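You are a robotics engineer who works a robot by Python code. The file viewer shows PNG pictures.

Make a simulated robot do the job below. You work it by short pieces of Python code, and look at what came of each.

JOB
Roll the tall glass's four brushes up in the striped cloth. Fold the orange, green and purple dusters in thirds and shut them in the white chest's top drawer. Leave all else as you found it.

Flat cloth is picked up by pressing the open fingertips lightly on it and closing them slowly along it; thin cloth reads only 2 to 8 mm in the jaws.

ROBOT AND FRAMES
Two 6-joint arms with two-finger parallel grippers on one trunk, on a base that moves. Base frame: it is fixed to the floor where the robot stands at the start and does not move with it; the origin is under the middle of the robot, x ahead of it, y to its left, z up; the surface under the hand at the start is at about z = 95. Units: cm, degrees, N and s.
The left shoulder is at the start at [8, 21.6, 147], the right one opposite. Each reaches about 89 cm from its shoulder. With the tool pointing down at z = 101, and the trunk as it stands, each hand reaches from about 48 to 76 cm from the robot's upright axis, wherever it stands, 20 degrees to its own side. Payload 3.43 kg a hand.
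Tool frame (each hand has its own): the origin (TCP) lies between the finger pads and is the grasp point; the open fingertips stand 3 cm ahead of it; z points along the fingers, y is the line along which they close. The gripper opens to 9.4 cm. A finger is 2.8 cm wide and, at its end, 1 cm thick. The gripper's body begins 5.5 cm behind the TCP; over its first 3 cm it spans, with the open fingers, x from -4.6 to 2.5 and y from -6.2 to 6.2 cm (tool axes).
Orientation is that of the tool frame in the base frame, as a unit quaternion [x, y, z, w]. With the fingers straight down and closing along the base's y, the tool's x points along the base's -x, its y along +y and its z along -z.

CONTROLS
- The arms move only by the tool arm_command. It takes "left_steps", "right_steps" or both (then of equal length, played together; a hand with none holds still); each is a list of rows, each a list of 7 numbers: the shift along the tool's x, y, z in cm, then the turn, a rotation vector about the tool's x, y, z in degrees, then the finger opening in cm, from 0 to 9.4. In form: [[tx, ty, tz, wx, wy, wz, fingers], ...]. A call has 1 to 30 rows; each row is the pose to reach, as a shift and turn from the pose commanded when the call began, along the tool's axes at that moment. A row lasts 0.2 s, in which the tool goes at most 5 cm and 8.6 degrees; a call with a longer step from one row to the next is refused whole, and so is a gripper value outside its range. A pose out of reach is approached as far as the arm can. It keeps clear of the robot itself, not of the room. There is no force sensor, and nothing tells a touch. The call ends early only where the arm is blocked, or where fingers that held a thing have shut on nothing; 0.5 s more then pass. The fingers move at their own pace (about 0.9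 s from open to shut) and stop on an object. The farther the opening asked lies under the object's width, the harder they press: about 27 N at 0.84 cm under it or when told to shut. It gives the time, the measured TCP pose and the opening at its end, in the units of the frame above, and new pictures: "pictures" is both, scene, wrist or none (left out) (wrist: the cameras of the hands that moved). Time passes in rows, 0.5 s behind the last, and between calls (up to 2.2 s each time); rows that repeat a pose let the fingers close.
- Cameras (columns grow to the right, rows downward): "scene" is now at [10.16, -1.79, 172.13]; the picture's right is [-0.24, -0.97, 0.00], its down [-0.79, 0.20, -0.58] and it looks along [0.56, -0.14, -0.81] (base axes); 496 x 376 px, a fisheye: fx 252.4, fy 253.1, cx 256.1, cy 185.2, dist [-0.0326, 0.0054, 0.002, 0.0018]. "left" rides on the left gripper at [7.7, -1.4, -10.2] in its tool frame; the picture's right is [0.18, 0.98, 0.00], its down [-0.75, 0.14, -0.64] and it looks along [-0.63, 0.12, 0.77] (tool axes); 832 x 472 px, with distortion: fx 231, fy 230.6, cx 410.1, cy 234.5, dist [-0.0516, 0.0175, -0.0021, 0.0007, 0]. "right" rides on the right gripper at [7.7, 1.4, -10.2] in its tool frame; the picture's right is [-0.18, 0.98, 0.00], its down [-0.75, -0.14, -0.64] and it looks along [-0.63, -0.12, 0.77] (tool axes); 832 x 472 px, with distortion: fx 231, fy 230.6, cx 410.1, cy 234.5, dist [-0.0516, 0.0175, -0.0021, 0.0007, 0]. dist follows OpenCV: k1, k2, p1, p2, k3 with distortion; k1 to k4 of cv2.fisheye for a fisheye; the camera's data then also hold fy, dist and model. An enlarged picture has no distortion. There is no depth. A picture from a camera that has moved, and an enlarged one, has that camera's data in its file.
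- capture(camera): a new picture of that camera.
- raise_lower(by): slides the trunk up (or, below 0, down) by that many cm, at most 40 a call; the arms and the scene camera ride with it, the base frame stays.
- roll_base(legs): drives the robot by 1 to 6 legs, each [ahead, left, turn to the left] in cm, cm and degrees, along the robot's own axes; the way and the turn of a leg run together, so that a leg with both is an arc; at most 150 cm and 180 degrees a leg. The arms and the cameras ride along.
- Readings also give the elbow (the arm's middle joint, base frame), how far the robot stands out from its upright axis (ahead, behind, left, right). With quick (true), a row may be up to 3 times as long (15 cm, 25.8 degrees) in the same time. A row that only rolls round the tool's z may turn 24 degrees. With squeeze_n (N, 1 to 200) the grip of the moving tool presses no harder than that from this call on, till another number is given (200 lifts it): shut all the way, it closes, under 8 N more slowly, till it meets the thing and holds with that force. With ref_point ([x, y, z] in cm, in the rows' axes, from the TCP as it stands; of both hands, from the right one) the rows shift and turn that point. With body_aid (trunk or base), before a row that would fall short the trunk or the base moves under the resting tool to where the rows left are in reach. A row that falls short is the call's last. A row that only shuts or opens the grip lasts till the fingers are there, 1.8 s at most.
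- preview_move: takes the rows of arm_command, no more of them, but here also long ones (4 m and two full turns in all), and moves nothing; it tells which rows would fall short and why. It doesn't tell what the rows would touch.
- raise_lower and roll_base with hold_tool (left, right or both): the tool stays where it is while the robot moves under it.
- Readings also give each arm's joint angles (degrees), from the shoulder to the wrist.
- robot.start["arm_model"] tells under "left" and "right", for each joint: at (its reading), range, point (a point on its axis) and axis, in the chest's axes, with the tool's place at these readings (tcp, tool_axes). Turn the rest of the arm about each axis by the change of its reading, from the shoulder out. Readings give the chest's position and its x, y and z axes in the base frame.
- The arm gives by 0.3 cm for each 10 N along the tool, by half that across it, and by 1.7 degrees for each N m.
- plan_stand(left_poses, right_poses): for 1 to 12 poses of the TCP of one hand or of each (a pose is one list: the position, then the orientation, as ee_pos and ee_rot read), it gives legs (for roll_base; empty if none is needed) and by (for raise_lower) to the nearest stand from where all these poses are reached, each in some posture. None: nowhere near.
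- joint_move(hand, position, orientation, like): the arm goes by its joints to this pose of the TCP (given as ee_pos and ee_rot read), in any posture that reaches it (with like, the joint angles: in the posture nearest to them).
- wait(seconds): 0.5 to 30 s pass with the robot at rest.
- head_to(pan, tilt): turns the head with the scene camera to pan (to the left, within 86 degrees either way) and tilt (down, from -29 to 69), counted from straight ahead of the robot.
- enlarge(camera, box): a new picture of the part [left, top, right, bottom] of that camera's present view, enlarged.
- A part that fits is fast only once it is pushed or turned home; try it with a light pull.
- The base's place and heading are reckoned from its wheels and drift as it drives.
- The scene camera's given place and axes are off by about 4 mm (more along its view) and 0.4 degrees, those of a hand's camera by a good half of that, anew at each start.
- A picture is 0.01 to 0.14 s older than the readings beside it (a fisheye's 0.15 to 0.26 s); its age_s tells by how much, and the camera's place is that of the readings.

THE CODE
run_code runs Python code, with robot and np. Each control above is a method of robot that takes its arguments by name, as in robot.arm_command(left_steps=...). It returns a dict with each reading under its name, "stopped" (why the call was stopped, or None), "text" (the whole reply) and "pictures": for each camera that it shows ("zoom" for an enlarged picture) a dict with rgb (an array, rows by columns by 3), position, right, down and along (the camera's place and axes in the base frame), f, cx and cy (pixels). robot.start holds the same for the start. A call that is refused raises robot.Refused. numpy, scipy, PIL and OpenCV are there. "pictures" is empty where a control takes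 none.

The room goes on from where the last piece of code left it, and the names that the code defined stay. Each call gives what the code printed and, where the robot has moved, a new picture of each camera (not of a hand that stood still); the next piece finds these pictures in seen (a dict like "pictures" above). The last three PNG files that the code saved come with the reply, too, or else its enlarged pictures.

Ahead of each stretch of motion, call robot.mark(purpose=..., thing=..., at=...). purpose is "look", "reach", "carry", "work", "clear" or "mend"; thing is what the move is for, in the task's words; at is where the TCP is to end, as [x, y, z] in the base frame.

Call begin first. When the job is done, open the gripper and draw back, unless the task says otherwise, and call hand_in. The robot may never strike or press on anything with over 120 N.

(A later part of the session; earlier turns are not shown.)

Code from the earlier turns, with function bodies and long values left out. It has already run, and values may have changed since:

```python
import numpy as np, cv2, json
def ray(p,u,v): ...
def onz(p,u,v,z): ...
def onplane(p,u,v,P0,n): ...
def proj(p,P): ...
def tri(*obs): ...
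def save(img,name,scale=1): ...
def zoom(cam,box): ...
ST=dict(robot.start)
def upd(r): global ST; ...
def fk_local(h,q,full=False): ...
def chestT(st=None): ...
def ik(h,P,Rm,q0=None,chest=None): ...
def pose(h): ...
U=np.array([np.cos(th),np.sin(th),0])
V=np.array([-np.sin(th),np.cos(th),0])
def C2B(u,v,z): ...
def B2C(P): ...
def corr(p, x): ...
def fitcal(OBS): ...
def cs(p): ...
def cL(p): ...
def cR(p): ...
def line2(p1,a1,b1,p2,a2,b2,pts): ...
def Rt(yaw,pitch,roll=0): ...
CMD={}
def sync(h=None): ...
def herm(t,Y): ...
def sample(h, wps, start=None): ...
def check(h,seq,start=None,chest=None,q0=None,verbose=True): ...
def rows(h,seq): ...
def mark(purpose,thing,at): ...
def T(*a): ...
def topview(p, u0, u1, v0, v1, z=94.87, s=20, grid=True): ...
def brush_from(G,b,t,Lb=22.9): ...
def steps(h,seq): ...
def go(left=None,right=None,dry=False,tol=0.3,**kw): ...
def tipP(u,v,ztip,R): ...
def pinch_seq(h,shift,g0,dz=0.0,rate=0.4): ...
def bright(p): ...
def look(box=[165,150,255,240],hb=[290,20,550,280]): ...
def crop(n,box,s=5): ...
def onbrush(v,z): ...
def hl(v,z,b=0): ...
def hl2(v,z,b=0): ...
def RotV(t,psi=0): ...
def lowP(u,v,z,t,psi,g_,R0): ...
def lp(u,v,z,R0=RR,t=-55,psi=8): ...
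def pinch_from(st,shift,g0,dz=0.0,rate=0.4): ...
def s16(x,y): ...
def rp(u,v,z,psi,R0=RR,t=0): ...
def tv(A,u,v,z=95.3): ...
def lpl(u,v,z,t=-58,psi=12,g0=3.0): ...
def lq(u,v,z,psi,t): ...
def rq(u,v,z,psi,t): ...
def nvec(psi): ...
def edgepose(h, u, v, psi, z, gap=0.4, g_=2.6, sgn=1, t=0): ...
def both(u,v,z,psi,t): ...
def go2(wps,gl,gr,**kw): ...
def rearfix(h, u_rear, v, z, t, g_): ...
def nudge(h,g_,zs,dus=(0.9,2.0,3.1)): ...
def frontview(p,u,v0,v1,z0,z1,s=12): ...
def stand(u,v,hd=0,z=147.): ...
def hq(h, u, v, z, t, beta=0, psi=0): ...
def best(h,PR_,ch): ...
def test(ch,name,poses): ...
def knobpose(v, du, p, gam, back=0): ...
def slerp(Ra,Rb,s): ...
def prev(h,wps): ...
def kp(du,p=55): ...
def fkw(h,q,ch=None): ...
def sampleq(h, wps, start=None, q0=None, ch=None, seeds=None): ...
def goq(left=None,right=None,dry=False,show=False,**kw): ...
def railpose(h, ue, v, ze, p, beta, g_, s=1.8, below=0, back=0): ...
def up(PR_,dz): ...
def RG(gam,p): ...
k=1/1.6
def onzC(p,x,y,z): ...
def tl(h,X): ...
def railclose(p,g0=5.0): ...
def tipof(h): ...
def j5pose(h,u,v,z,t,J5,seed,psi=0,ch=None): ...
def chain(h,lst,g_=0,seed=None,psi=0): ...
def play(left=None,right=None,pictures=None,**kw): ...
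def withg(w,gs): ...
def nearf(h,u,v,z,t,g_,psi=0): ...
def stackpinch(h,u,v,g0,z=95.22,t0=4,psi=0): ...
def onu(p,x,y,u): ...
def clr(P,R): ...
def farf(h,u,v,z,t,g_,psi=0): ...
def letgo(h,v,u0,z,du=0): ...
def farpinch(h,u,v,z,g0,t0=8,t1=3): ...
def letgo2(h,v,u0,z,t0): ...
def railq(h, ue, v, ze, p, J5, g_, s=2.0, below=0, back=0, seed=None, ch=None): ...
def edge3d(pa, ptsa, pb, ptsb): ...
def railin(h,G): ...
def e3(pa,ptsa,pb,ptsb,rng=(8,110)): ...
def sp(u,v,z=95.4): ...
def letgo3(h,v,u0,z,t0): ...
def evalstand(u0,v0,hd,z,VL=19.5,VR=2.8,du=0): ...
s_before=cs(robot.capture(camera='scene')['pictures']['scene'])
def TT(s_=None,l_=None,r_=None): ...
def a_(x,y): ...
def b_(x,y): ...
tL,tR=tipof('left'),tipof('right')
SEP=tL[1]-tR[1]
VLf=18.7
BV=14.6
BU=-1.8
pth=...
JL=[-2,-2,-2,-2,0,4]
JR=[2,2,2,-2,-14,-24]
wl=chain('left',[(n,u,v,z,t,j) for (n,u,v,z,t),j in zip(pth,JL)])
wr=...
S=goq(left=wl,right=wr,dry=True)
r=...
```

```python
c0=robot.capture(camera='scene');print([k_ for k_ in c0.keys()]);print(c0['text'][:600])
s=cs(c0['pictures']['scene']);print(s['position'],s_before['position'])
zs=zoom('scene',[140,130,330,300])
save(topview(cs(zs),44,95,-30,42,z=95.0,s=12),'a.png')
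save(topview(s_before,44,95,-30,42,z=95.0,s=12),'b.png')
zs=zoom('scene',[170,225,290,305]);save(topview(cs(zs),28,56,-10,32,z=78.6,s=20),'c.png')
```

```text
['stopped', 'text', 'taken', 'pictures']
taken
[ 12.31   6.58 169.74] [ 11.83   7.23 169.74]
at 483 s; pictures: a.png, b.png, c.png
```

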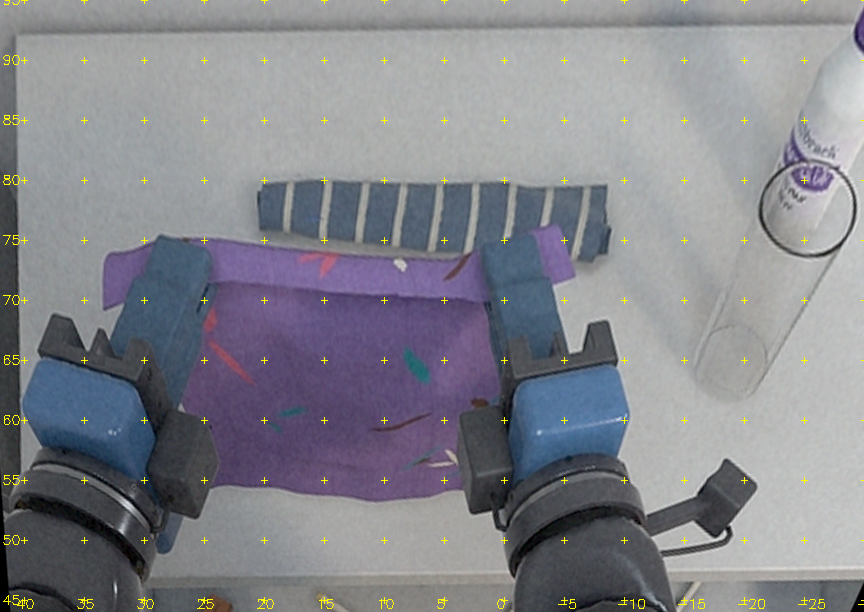

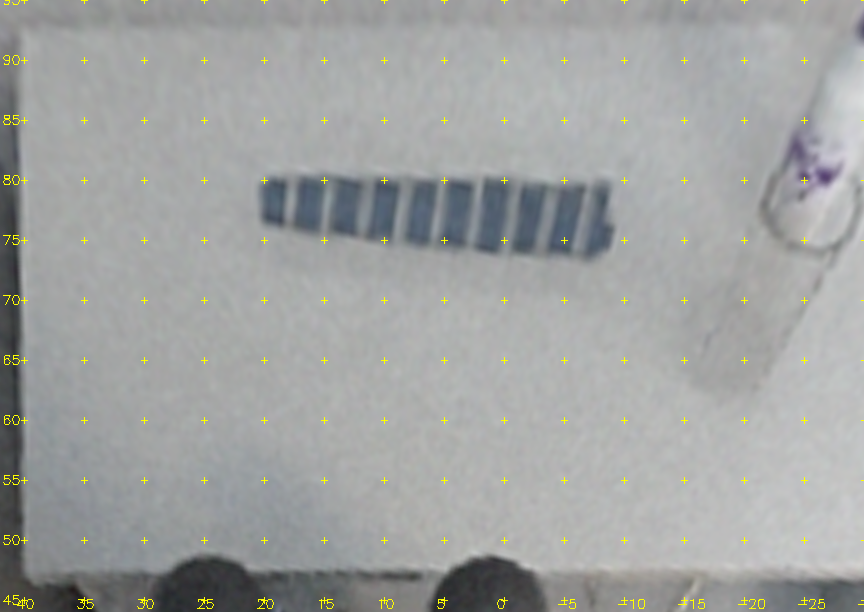

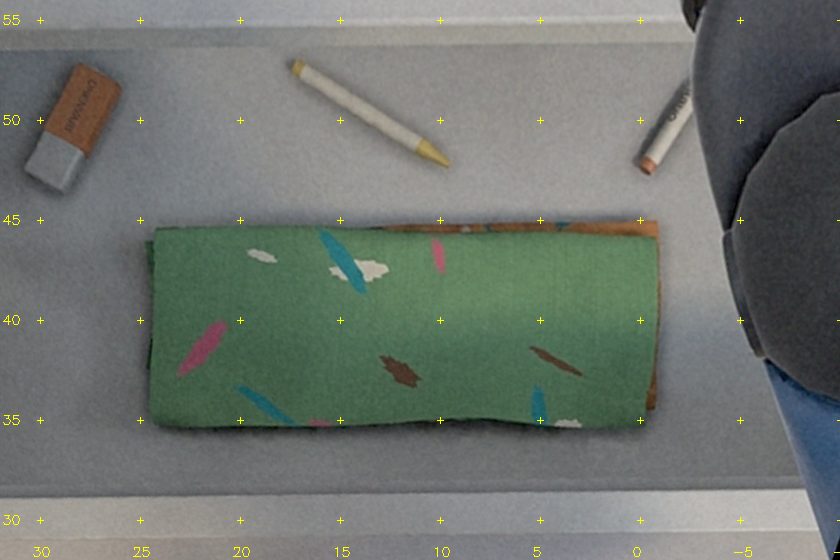

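```python
off_=np.array(c0['pictures']['scene']['position'])-np.array(r['pictures']['scene']['position']);print(off_)
sync()
for h in CMD: CMD[h]=(CMD[h][0]+off_,CMD[h][1],0.0)
ST['chest position']=(np.array(ST['chest position'])+off_).tolist()
print(tipof('left'),tipof('right'))
zs=zoom('scene',[145,155,265,255]);save(bright(zs),'a.png',1.6)
pl=robot.capture(camera='left')['pictures']['left'];pr=robot.capture(camera='right')['pictures']['right']
for h,p_,o in (('left',pl,[7.7,-1.4,-10.2]),('right',pr,[7.7,1.4,-10.2])): print(np.array(p_['position'])-(CMD[h][0]+CMD[h][1]@o))
save(bright(pl),'b.png');save(bright(pr),'c.png')
```

```text
[0.01 0.51 0.01]
[ 50.35  18.95 122.67] [ 50.42   2.56 122.72]
[-0.07 -0.18 -0.18]
[-0.06 -0.04  0.04]
at 483 s; pictures: a.png, b.png, c.png
```

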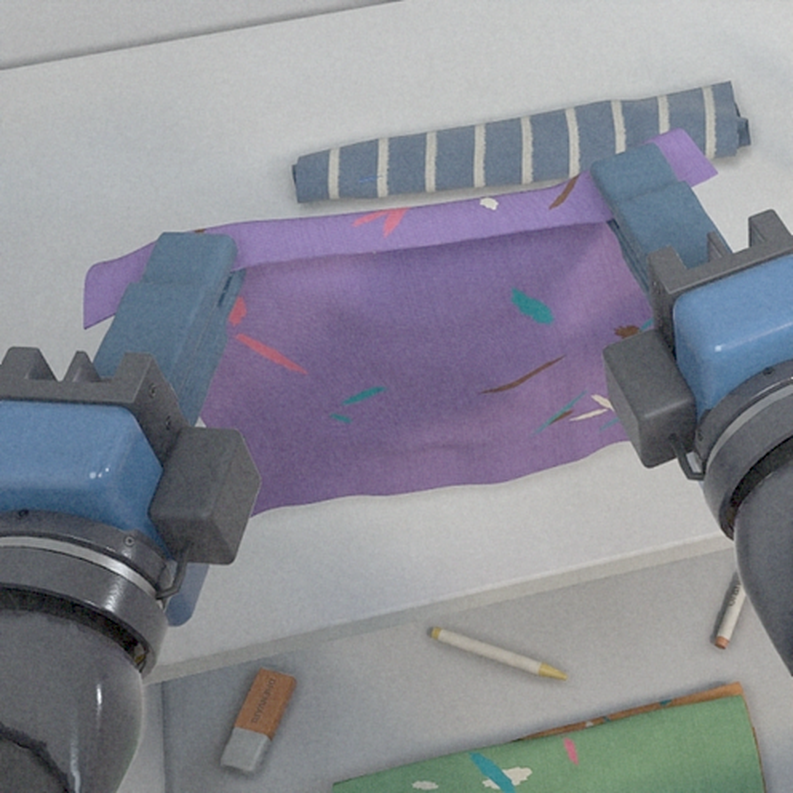

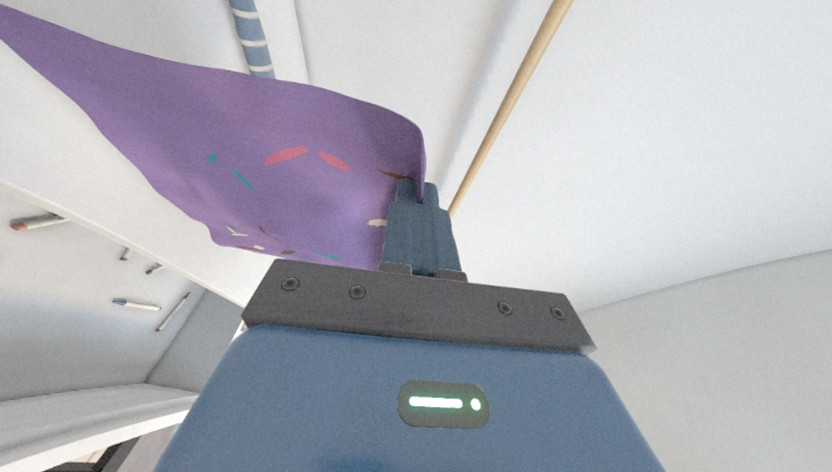

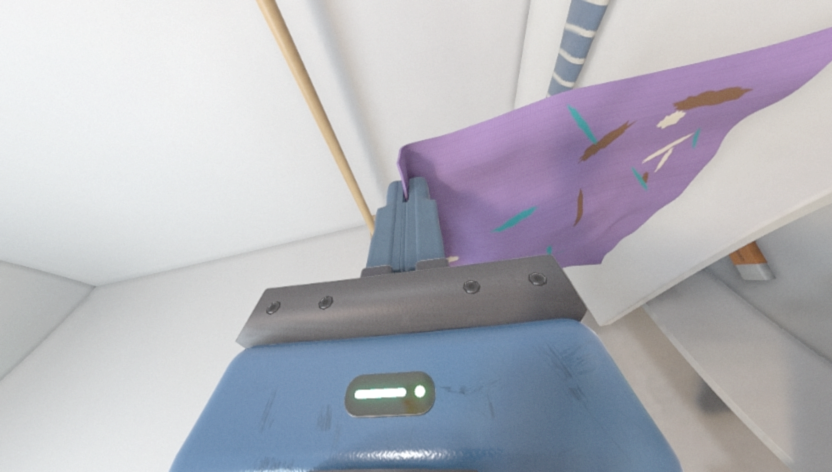

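```python
zs_=cs(zs);pl_=cL(pl);pr_=cR(pr)
pts=[(256,513),(330,498),(420,492),(500,481),(570,463),(625,441)]
e3(zs_,[(x*k,y*k) for x,y in pts],pl_,[(0,37),(50,83),(88,113),(125,157),(160,195),(205,223),(215,243)],(60,95))
e3(zs_,[(x*k,y*k) for x,y in pts],pr_,[(831,57),(780,95),(730,128),(710,163),(680,195),(640,222),(605,258)],(60,95))
print(T((zs_,333*k,418*k),(pl_,212,159)),T((zs_,604*k,401*k),(pl_,228,227),(pr_,690,134)))
print('BL',T((pr_,603,264),(pl_,0,22)),'BR',T((pl_,215,243),(pr_,831,42)))
print('top corners',onzC(zs_,84*k,329*k,122.7),onzC(zs_,717*k,173*k,122.7))
```

```text
[ 45.23  20.46 111.18] 3.0
[ 49.06  18.47 104.42] 0.1
[ 48.54  14.26 104.09] 2.5
[50.54 10.6  99.91] 1.8
[52.17  6.88 97.31] 0.0
[ 50.86   3.89 100.75] 0.1
[52.43 23.27 98.55] 1.5
[ 50.49  18.89 101.9 ] 1.1
[52.73 15.04 96.6 ] 0.1
[55.27 10.99 91.37] 0.1
[56.45  6.82 89.63] 0.1
[ 46.08   4.32 109.19] 0.0
(array([ 50.86,  17.3 , 108.45]), [0.05, 0.05]) (array([ 52.14,   4.25, 102.22]), [0.52, 0.17, 0.45])
BL (array([ 51.49,  22.02, 100.54]), [0.61, 0.61]) BR (array([51.46,  0.01, 99.09]), [0.24, 0.24])
top corners [ 47.88  23.72 122.7 ] [ 49.66  -0.97 122.7 ]
at 483 s; pictures: none, as the robot has not moved
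```

```python
VLf,VRf=18.95,2.56
wl=chain('left',[(2,50.2,VLf,119.4,-82,5),(2,52.5,VLf,117.3,-78,5),(5,60.6,VLf,109.4,-62,4),(7,71.3,VLf,100.5,-46,2)])
wr=chain('right',[(2,50.3,VRf,119.4,-82,-24),(2,52.6,VRf,117.3,-78,-24),(5,60.7,VRf,109.4,-62,-19),(7,71.4,VRf,100.5,-46,-12)])
S=goq(left=wl,right=wr,dry=True)
mark('work','purple duster',wr[-1][1])
r=play(**S)
zs=zoom('scene',[150,140,290,250]);save(topview(cs(zs),44,80,-8,32,z=95.1,s=20),'a.png')
pl=robot.capture(camera='left')['pictures']['left'];pr=robot.capture(camera='right')['pictures']['right']
save(bright(pl),'b.png');save(bright(pr),'c.png')
```

```text
left (50.2, 18.9, 119.4, -82) beta -18 [-15. -22. 142.   5. -38. -92.]
left (52.5, 18.9, 117.3, -78) beta -17 [-14. -18. 138.   5. -42. -91.]
left (60.6, 18.9, 109.4, -62) beta -14 [-12.  -3. 121.   4. -56. -87.]
left (71.3, 18.9, 100.5, -46) beta -9 [-10.  17.  89.   2. -60. -84.]
right (50.3, 2.6, 119.4, -82) beta 12 [-28. -19. 141. -24. -42. -68.]
right (52.6, 2.6, 117.3, -78) beta 10 [-28. -15. 137. -24. -47. -67.]
right (60.7, 2.6, 109.4, -62) beta 4 [-23.  -0. 119. -19. -60. -69.]
right (71.4, 2.6, 100.5, -46) beta 2 [-17.  19.  87. -12. -62. -72.]
left rows 16 qmin [-15. -22.   0.  89.   2. -60. -93.] qmax [-10.  17.   0. 144.   6. -38. -84.]
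right rows 16 qmin [-28. -19.   0.  87. -24. -62. -72.] qmax [-17.  19.   0. 143. -12. -42. -67.]
left tip [ 71.34  18.73 100.47] err [ 0.03 -0.22 -0.03] rot err [-0.21  0.    0.03] grip 0.18 q [-10.  17.  89.   2. -60. -84.]
right tip [ 71.43   2.33 100.5 ] err [ 0.01 -0.23 -0.  ] rot err [-0.28 -0.08  0.07] grip 0.18 q [-17.  19.  87. -12. -62. -72.]
at 487 s; pictures: scene, right, left, a.png, b.png, c.png
```

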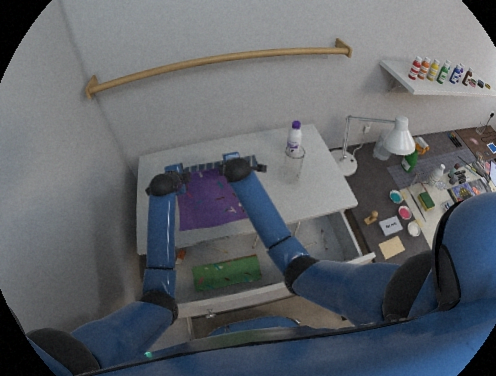

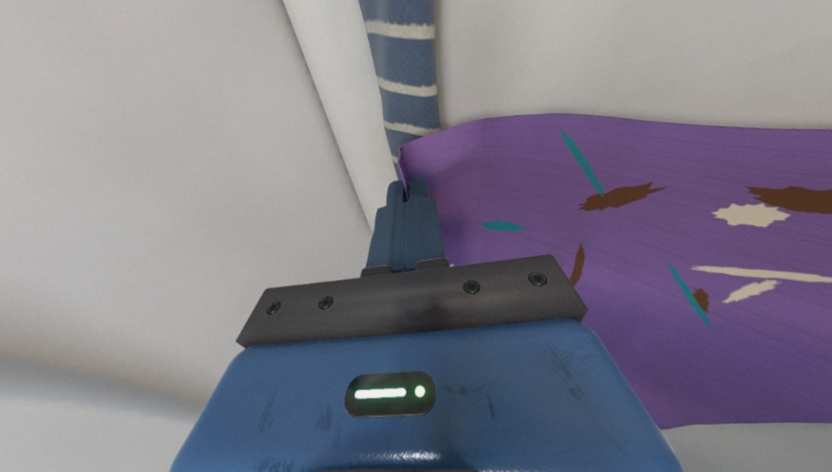

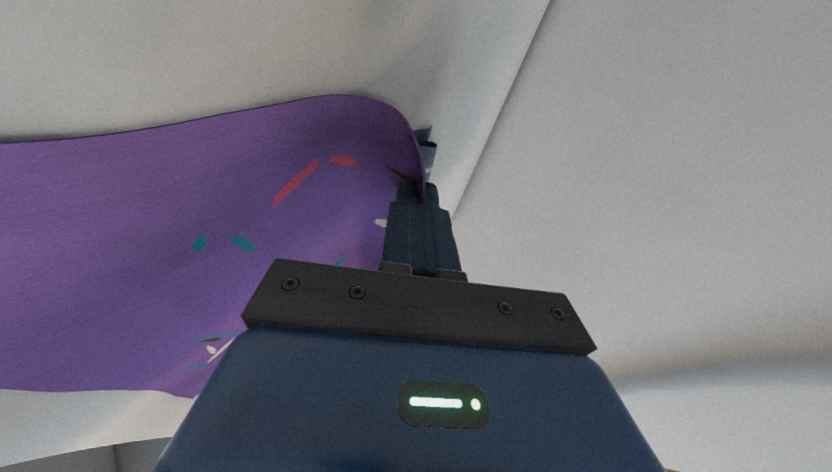

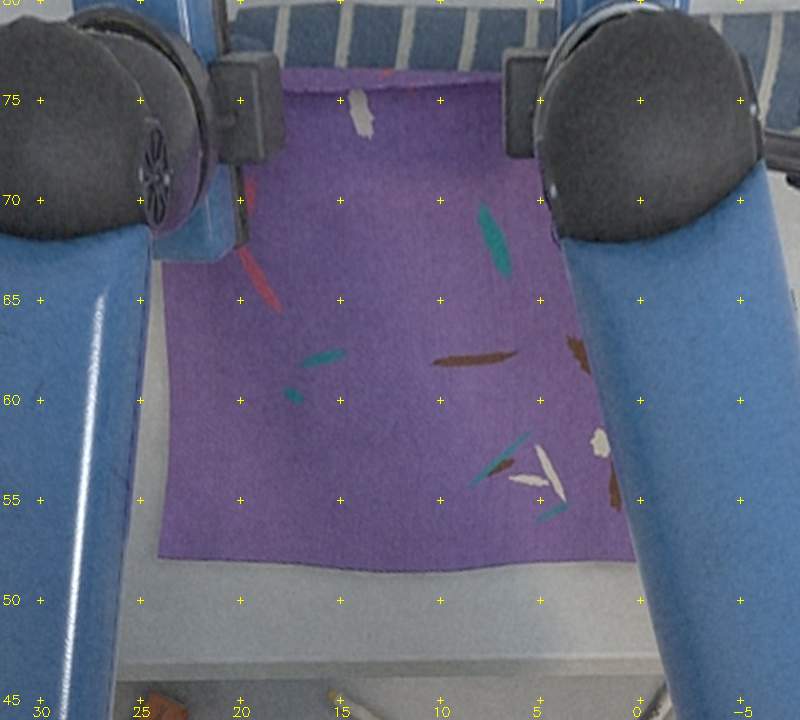

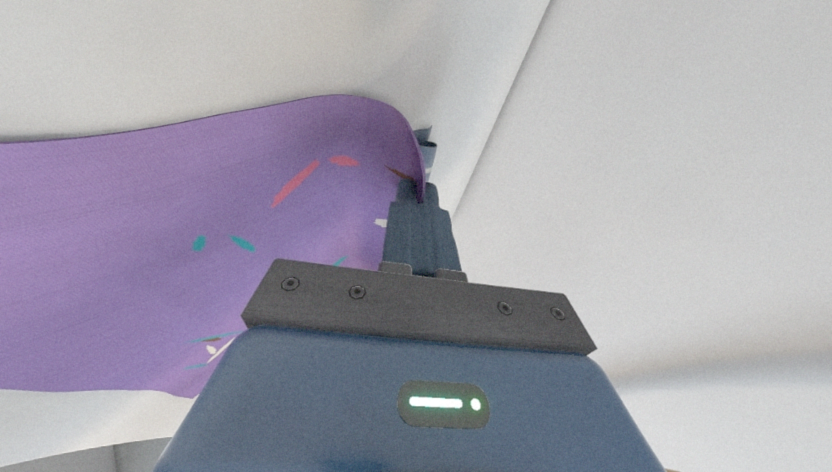

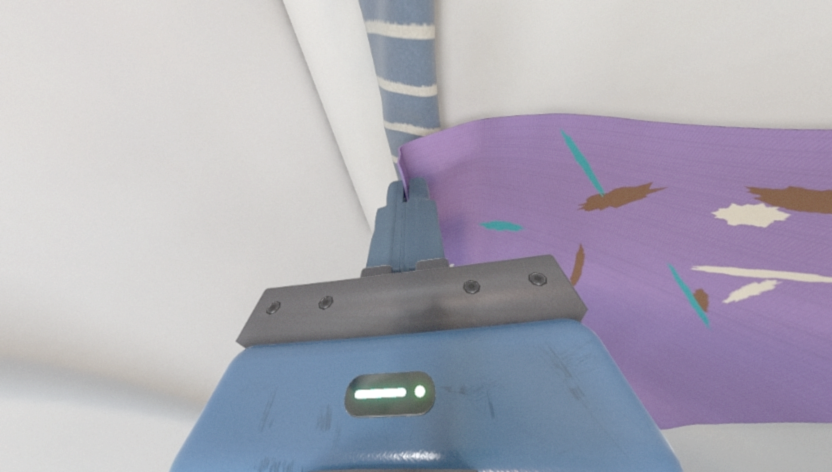

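```python
wl=chain('left',[(3,69.2,VLf,100.7,-46,2),(2,67.0,VLf,99.6,-47,2),(4,64.3,VLf,97.25,-48,1)])
wr=chain('right',[(3,69.3,VRf,100.7,-46,-13),(2,67.1,VRf,99.6,-47,-13),(4,64.3,VRf,97.2,-48,-14)])
S=goq(left=wl,right=wr,dry=True)
mark('work','purple duster',wr[-1][1])
r=play(**S)
zs=zoom('scene',[150,140,290,250]);save(topview(cs(zs),44,80,-8,32,z=95.4,s=20),'a.png')
zl=zoom('left',[200,40,600,290]);zr=zoom('right',[230,40,630,290]);save(bright(zl),'b.png');save(bright(zr),'c.png')
```

```text
left (69.2, 18.9, 100.7, -46) beta -9 [-11.  14.  94.   2. -62. -84.]
left (67.0, 18.9, 99.6, -47) beta -10 [-11.  10.  97.   2. -60. -84.]
left (64.3, 18.9, 97.25, -48) beta -10 [-12.   5.  99.   1. -55. -83.]
right (69.3, 2.6, 100.7, -46) beta 2 [-18.  16.  91. -13. -64. -71.]
right (67.1, 2.6, 99.6, -47) beta 2 [-19.  12.  95. -13. -62. -71.]
right (64.3, 2.6, 97.2, -48) beta 3 [-20.   7.  97. -14. -57. -69.]
left rows 9 qmin [-12.   5.   0.  90.   1. -62. -84.] qmax [-10.  17.   0.  99.   2. -55. -83.]
right rows 9 qmin [-20.   7.   0.  87. -14. -64. -72.] qmax [-18.  19.   0.  97. -12. -57. -69.]
left tip [64.36 18.7  97.28] err [ 0.05 -0.24  0.03] rot err [-0.4   0.12 -0.04] grip 0.18 q [-12.   5.  99.   1. -55. -82.]
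right tip [64.31  2.31 97.23] err [-0.   -0.24  0.03] rot err [-0.26 -0.02  0.04] grip 0.18 q [-20.   7.  97. -14. -58. -69.]
at 490 s; pictures: scene, right, left, a.png, b.png, c.png
```

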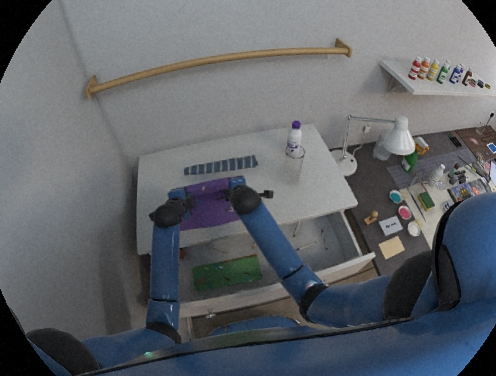

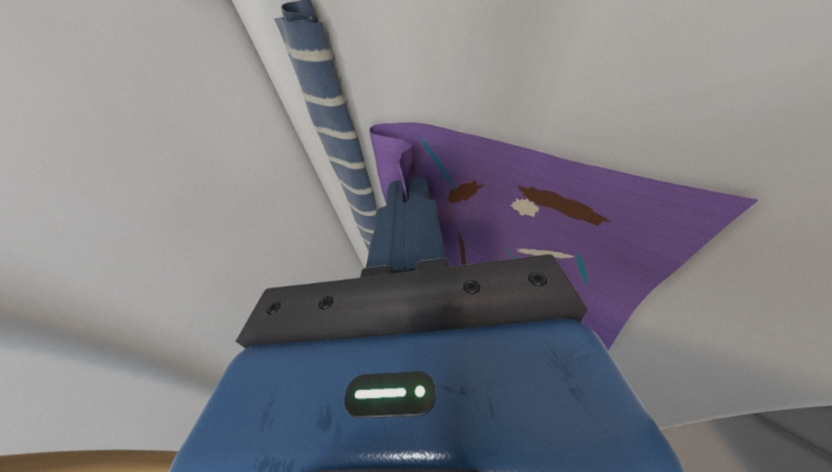

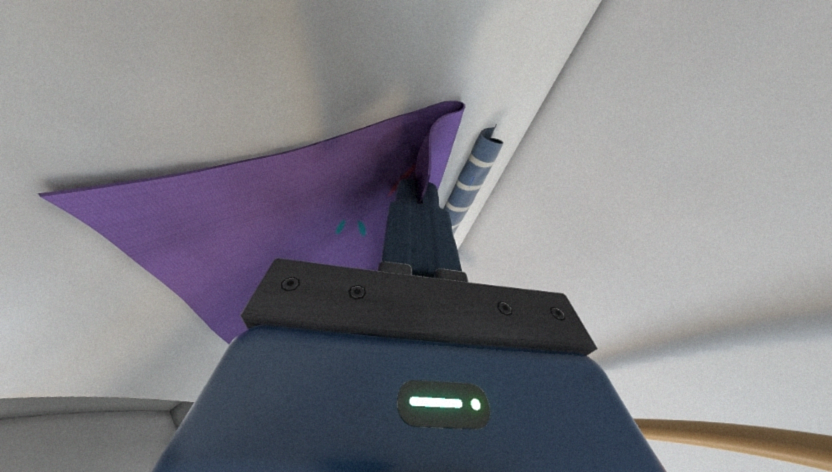

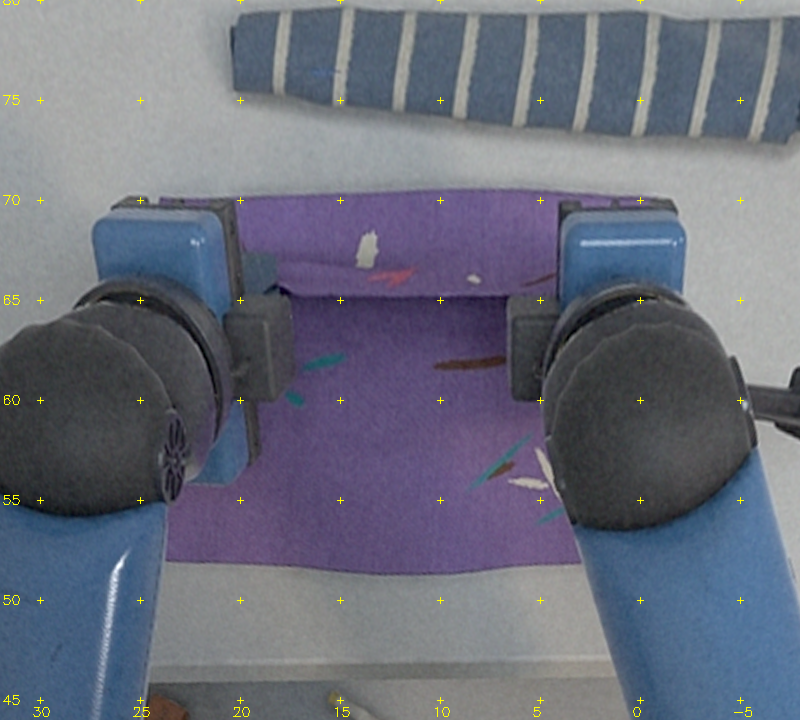

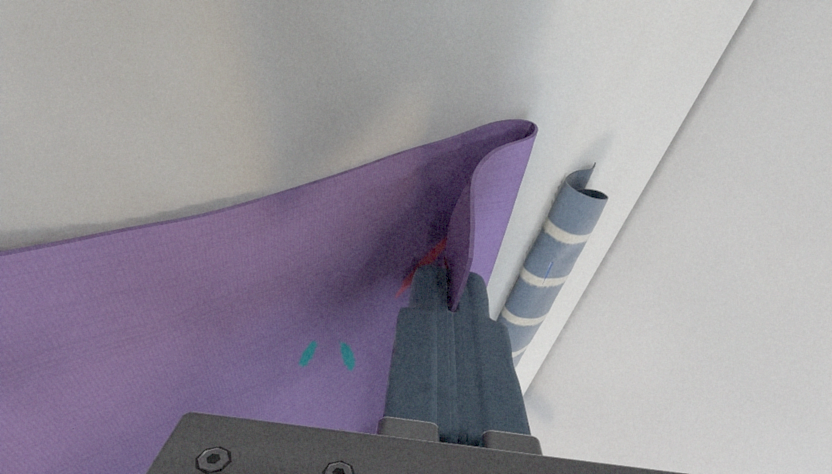

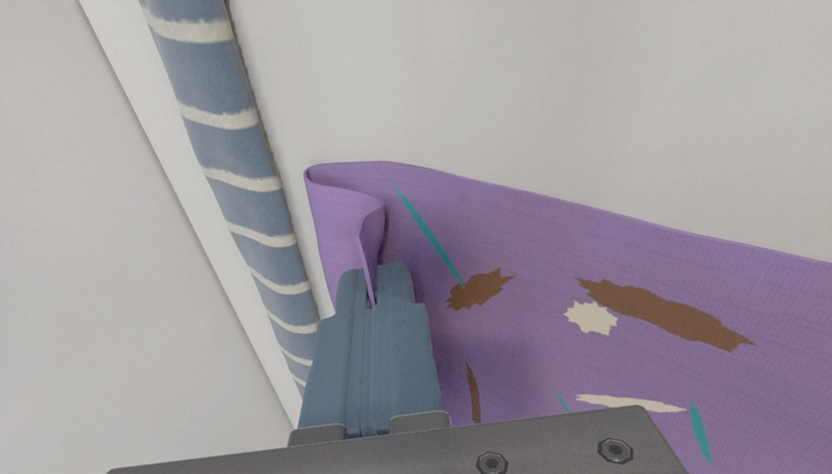

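```python
wl=chain('left',[(2,63.3,VLf,97.15,-48,1),(1,63.2,VLf,97.3,-48,1),(3,63.0,VLf,97.5,-48,1),(4,57.9,VLf,97.7,-46,0),(2,56.7,VLf,99.8,-37,-1)])
wr=chain('right',[(2,63.3,VRf,97.15,-48,-14),(1,63.2,VRf,97.3,-48,-14),(3,63.0,VRf,97.5,-48,-14),(4,57.9,VRf,97.7,-46,-14),(2,56.7,VRf+0.1,99.8,-37,-13)])
gs=[0,1.9,1.9,1.9,2.2]
S=goq(left=withg(wl,gs),right=withg(wr,gs),dry=True)
VLp,VRp=19.5,3.4
el=[(3,*lq(60.3,19.2,101.6,0,-21),2.6),(3,*lq(65.8,19.4,101.0,0,-6),2.8),(3,*nearf('left',67.2,VLp,98.0,2,2.8),2.8)]
er=[(3,*rq(60.3,3.0,101.6,0,-21),2.6),(3,*rq(65.8,3.3,101.0,0,-6),2.8),(3,*nearf('right',67.3,VRp,98.0,2,2.8),2.8)]
S2={'left':sample('left',el,start=S['left'][-1]),'right':sample('right',er,start=S['right'][-1])}
ok=True
for h in S2:
    full=S[h]+S2[h];c=check(h,full,verbose=False)[:3];print(h,len(full),c);ok&=c[0]<4.9 and c[1]<8.5 and c[2]<0.1
if ok:
    mark('work','purple duster',S['right'][5][0])
    r=play(left=S['left'][:6],right=S['right'][:6])
    mark('reach','purple duster',S2['right'][-1][0])
    r=play(left=S['left'][6:]+S2['left'],right=S['right'][6:]+S2['right'])
    zs=zoom('scene',[150,140,290,250]);save(topview(cs(zs),44,80,-8,32,z=95.4,s=20),'a.png')
    zl=zoom('left',[200,40,600,290]);zr=zoom('right',[230,40,630,290]);save(bright(zl),'b.png');save(bright(zr),'c.png')
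```

```text
left (63.3, 18.9, 97.15, -48) beta -10 [-12.   3. 101.   1. -55. -83.]
left (63.2, 18.9, 97.3, -48) beta -10 [-12.   3. 101.   1. -56. -82.]
left (63.0, 18.9, 97.5, -48) beta -10 [-12.   3. 102.   1. -56. -82.]
left (57.9, 18.9, 97.7, -46) beta -10 [-14.  -4. 111.   0. -60. -80.]
left (56.7, 18.9, 99.8, -37) beta -8 [-15.   0. 115.  -1. -77. -78.]
right (63.3, 2.6, 97.15, -48) beta 3 [-20.   5.  99. -14. -58. -69.]
right (63.2, 2.6, 97.3, -48) beta 3 [-20.   5.  99. -14. -58. -69.]
right (63.0, 2.6, 97.5, -48) beta 3 [-21.   5. 100. -14. -58. -69.]
right (57.9, 2.6, 97.7, -46) beta 4 [-23.  -2. 109. -14. -63. -68.]
right (56.7, 2.7, 99.8, -37) beta 1 [-24.   3. 112. -13. -80. -69.]
left rows 12 qmin [-15.  -4.   0. 100.  -1. -77. -83.] qmax [-12.   4.   0. 115.   1. -55. -78.]
right rows 12 qmin [-24.  -2.   0.  98. -14. -80. -69.] qmax [-20.   6.   0. 112. -13. -58. -68.]
left 21 (np.float64(2.327953978134649), np.float64(7.3091457865285845), 6.461480573229399e-10)
right 21 (np.float64(2.3213954022755163), np.float64(6.569414063340954), 1.1714393809446856e-11)
left tip [63.11 18.73 97.51] err [ 0.09 -0.23  0.01] rot err [-0.11  0.1   0.18] grip 1.89 q [-12.   3. 102.   1. -56. -82.]
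right tip [63.05  2.33 97.51] err [ 0.02 -0.23  0.01] rot err [ 0.11 -0.19 -0.19] grip 1.89 q [-20.   5. 100. -14. -58. -69.]
left tip [68.73 19.29 97.98] err [ 0.12 -0.2   0.03] rot err [-0.37 -0.08 -0.08] grip 2.89 q [-10.  47.  48.   2. -97. -79.]
right tip [68.74  3.14 97.93] err [ 0.02 -0.25 -0.02] rot err [-0.18 -0.1   0.11] grip 2.89 q [-14.  49.  44.   1. -94. -76.]
at 495 s; pictures: scene, right, left, a.png, b.png, c.png
```

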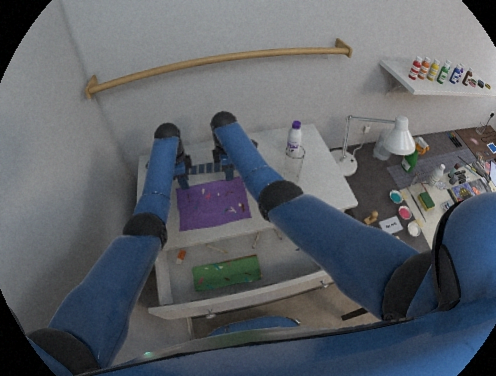

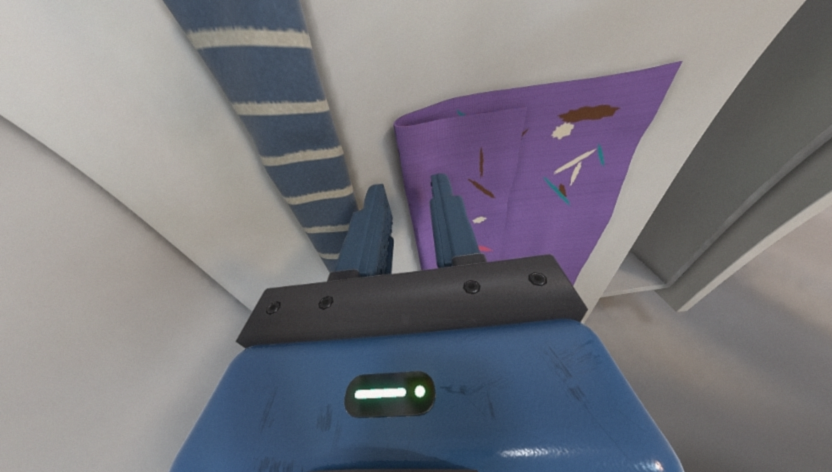

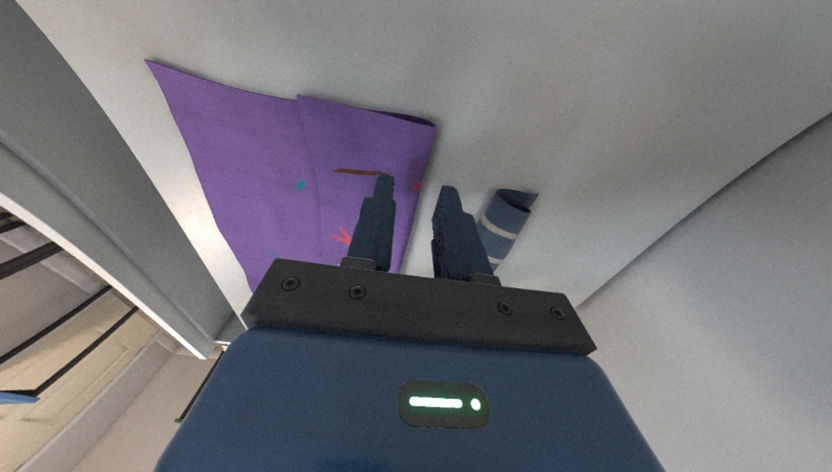

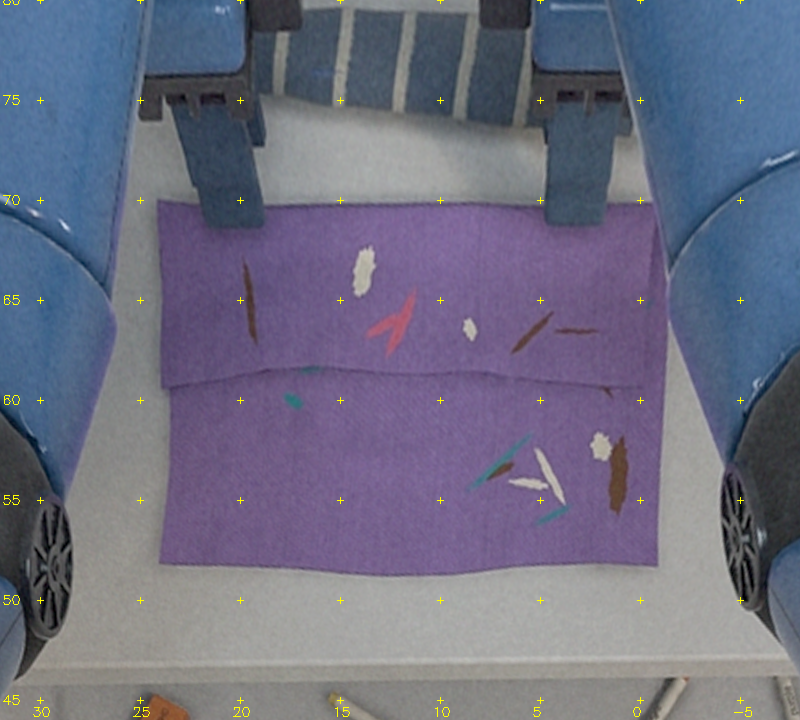

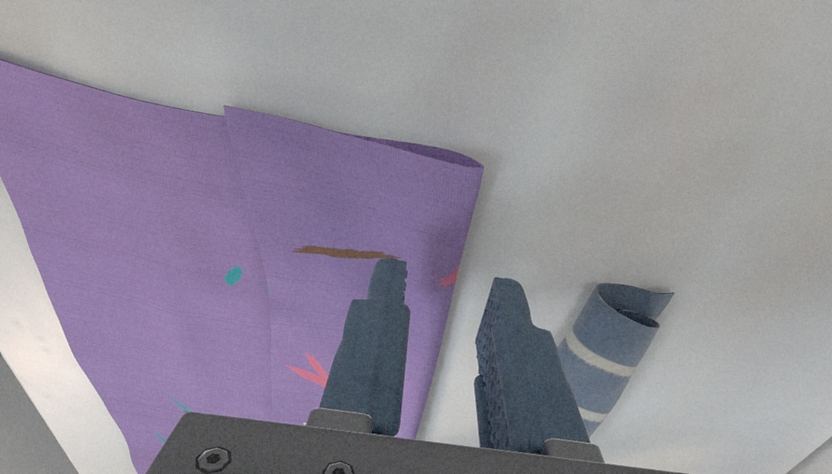

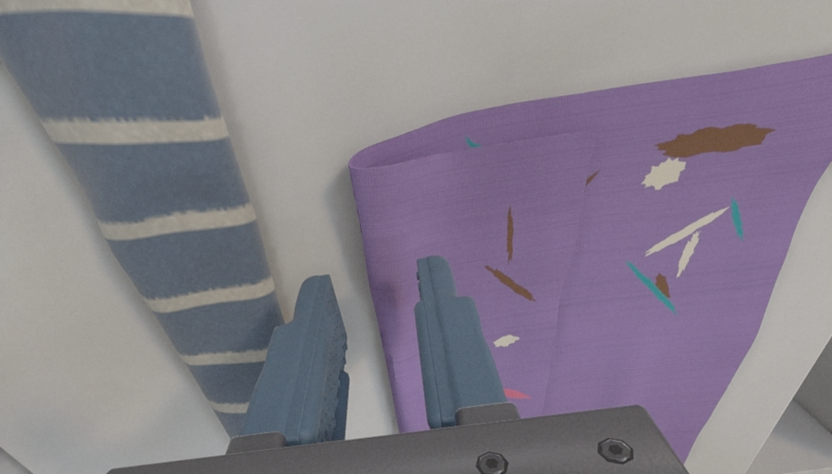

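```python
zl_=cL(zl);zr_=cR(zr)
z=95.7
print([onzC(zl_,x,y,z).round(2) for x,y in [(483,166),(468,235),(452,300),(432,380)]])
print([onzC(zr_,x,y,z).round(2) for x,y in [(350,165),(363,250),(380,335),(397,425)]])
```

```text
[array([69.48, 23.27, 95.7 ]), array([69.55, 20.82, 95.7 ]), array([69.56, 17.93, 95.7 ]), array([69.56, 13.26, 95.7 ])]
[array([68.84, -0.89, 95.7 ]), array([69.03,  2.21, 95.7 ]), array([69.11,  6.35, 95.7 ]), array([69.29, 12.5 , 95.7 ])]
at 495 s; pictures: none, as the robot has not moved
```

```python
uL,uR=67.33,66.95
sl=sample('left',[(2,*nearf('left',uL,VLp,96.7,2.4,2.8),2.8),(3,*nearf('left',uL,VLp,95.3,2.4,2.8),2.8)])+stackpinch('left',uL,VLp,2.8,z=95.12)
sr=sample('right',[(2,*nearf('right',uR+0.05,VRp,96.7,2.4,2.8),2.8),(3,*nearf('right',uR,VRp,95.3,2.4,2.8),2.8)])+stackpinch('right',uR,VRp,2.8,z=95.16)
mark('reach','purple duster',sr[-1][0])
r=play(left=sl,right=sr)
zs=zoom('scene',[150,140,290,250]);save(topview(cs(zs),44,80,-8,32,z=95.4,s=20),'a.png')
zl=zoom('left',[300,80,520,250]);zr=zoom('right',[300,80,520,250]);save(bright(zl),'b.png');save(bright(zr),'c.png')
```

```text
left tip [68.08 19.1  95.36] err [ 0.07 -0.38  0.24] rot err [-0.38 -0.1   0.01] grip 0.22 q [-11.  44.  50.   1. -93. -79.]
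right tip [67.56  3.2  95.3 ] err [-0.05 -0.21  0.14] rot err [0.22 0.11 0.01] grip 0.7 q [-14.  44.  48.   1. -92. -76.]
at 498 s; pictures: scene, right, left, a.png, b.png, c.png
```

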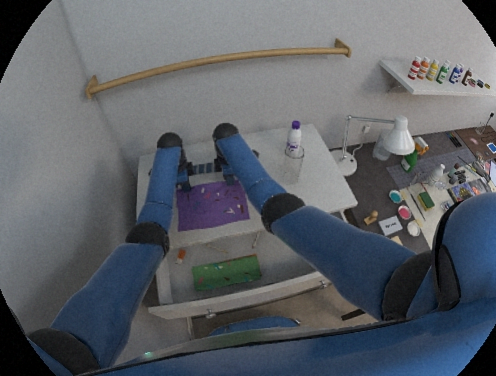

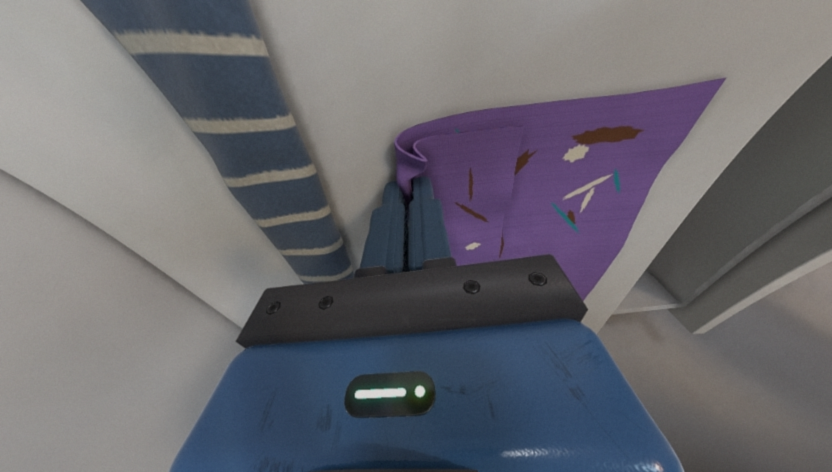

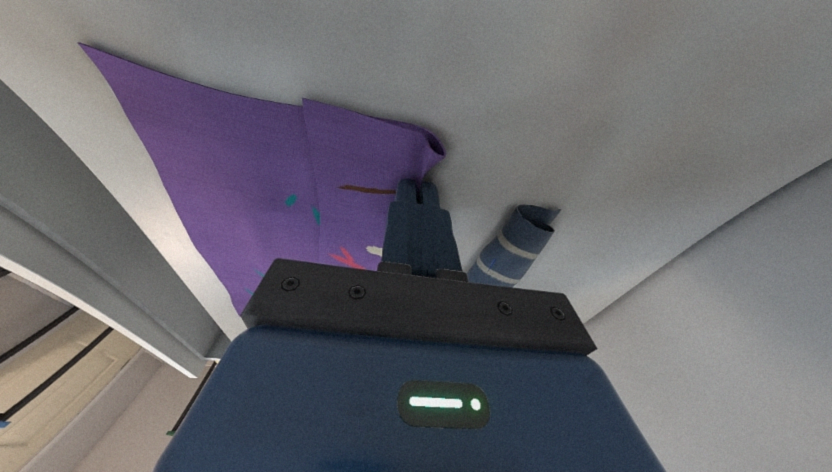

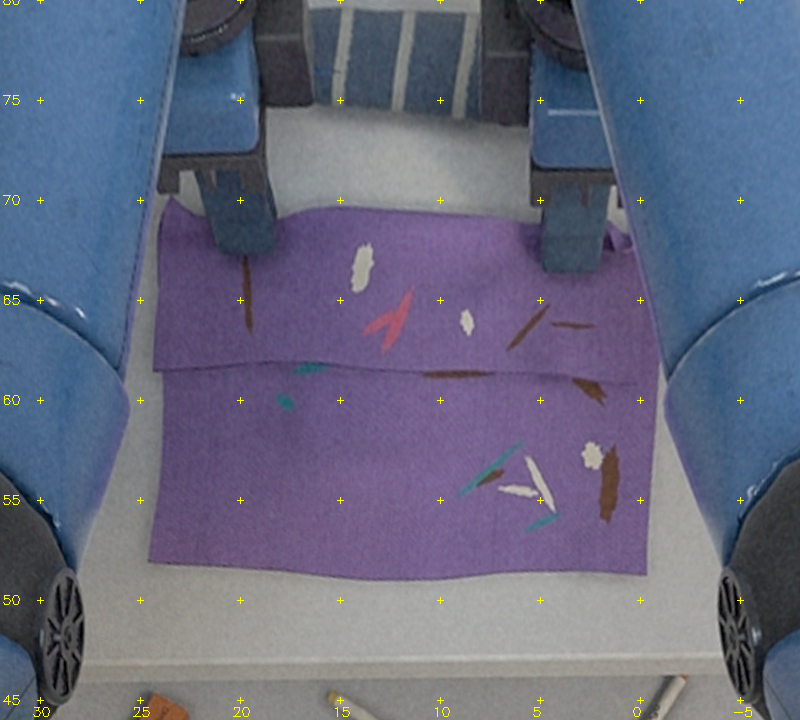

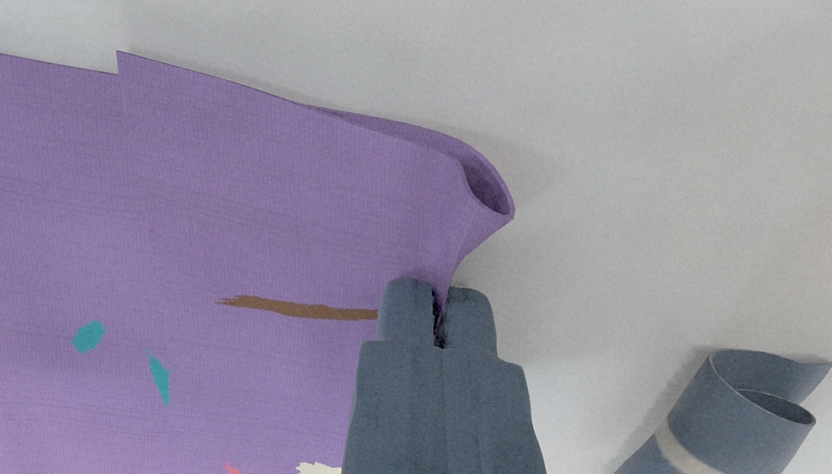

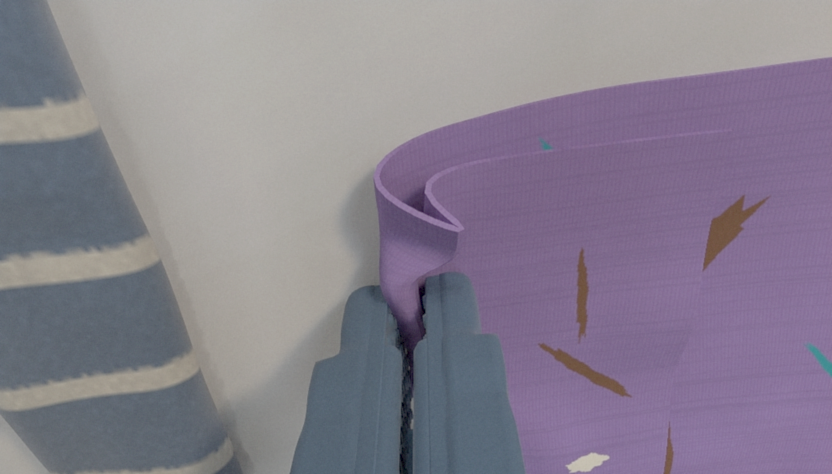

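```python
tL,tR=tipof('left'),tipof('right');print(tL,tR)
VL2=tL[1]+0.05;VR2=tR[1]-0.05
path=[(2,66.9,98.0,-4),(3,63.0,104.8,-17),(4,54.3,111.9,-37),(4,44.2,109.8,-39),(3,38.4,103.2,-28),(3,36.0,97.8,-19)]
wl=[(n,*lq(u+(0.3 if i<2 else 0),VL2,z,0,t),0) for i,(n,u,z,t) in enumerate(path)];wr=[(n,*rq(u,VR2,z,0,t),0) for n,u,z,t in path]
go(left=wl,right=wr,dry=True)
print([clr(p,r_) for p,r_,_ in sample('right',wr)][-3:])
mark('carry','purple duster',wr[-1][1])
r=go(left=wl,right=wr)
zs=zoom('scene',[170,200,330,320]);save(bright(zs),'a.png',1.6)
zl=zoom('left',[300,50,500,290]);zr=zoom('right',[330,50,530,290]);save(bright(zl),'b.png');save(bright(zr),'c.png')
```

```text
[67.98 19.5  95.12] [67.6   3.4  95.16]
left n 19 step 3.3 cm 6.3 deg, ik err 0.00, joint step 11 
   qmin [ -31.  -19.    0.   55.  -17. -105.  -79.] qmax [-11.  41.   0. 145.   1. -95. -63.] end [-30. -19.   0. 136.  -9. -99. -63.] 
   elbow end [  5.  35. 109.] min z elbow/wrist 108.0 120.0
right n 19 step 3.2 cm 6.3 deg, ik err 0.00, joint step 12 
   qmin [ -41.  -15.    0.   52.  -22. -105.  -75.] qmax [-15.  43.   0. 142.   1. -94. -55.] end [ -39.  -15.    0.  132.  -11. -102.  -55.] 
   elbow end [  4. -16. 109.] min z elbow/wrist 108.0 120.0
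[(np.float64(17.9), np.float64(13.7)), (np.float64(15.9), np.float64(12.1)), (np.float64(15.1), np.float64(11.4))]
left tip [36.1  19.28 97.74] err [ 0.08 -0.26 -0.06] rot err [-0.17  0.08  0.09] grip 0.22 q [ -30.  -19.  135.   -9. -100.  -62.]
right tip [36.03  3.2  97.77] err [ 0.02 -0.15 -0.03] rot err [-0.01 -0.02 -0.05] grip 0.7 q [ -39.  -15.  132.  -11. -102.  -55.]
at 504 s; pictures: scene, right, left, a.png, b.png, c.png
```

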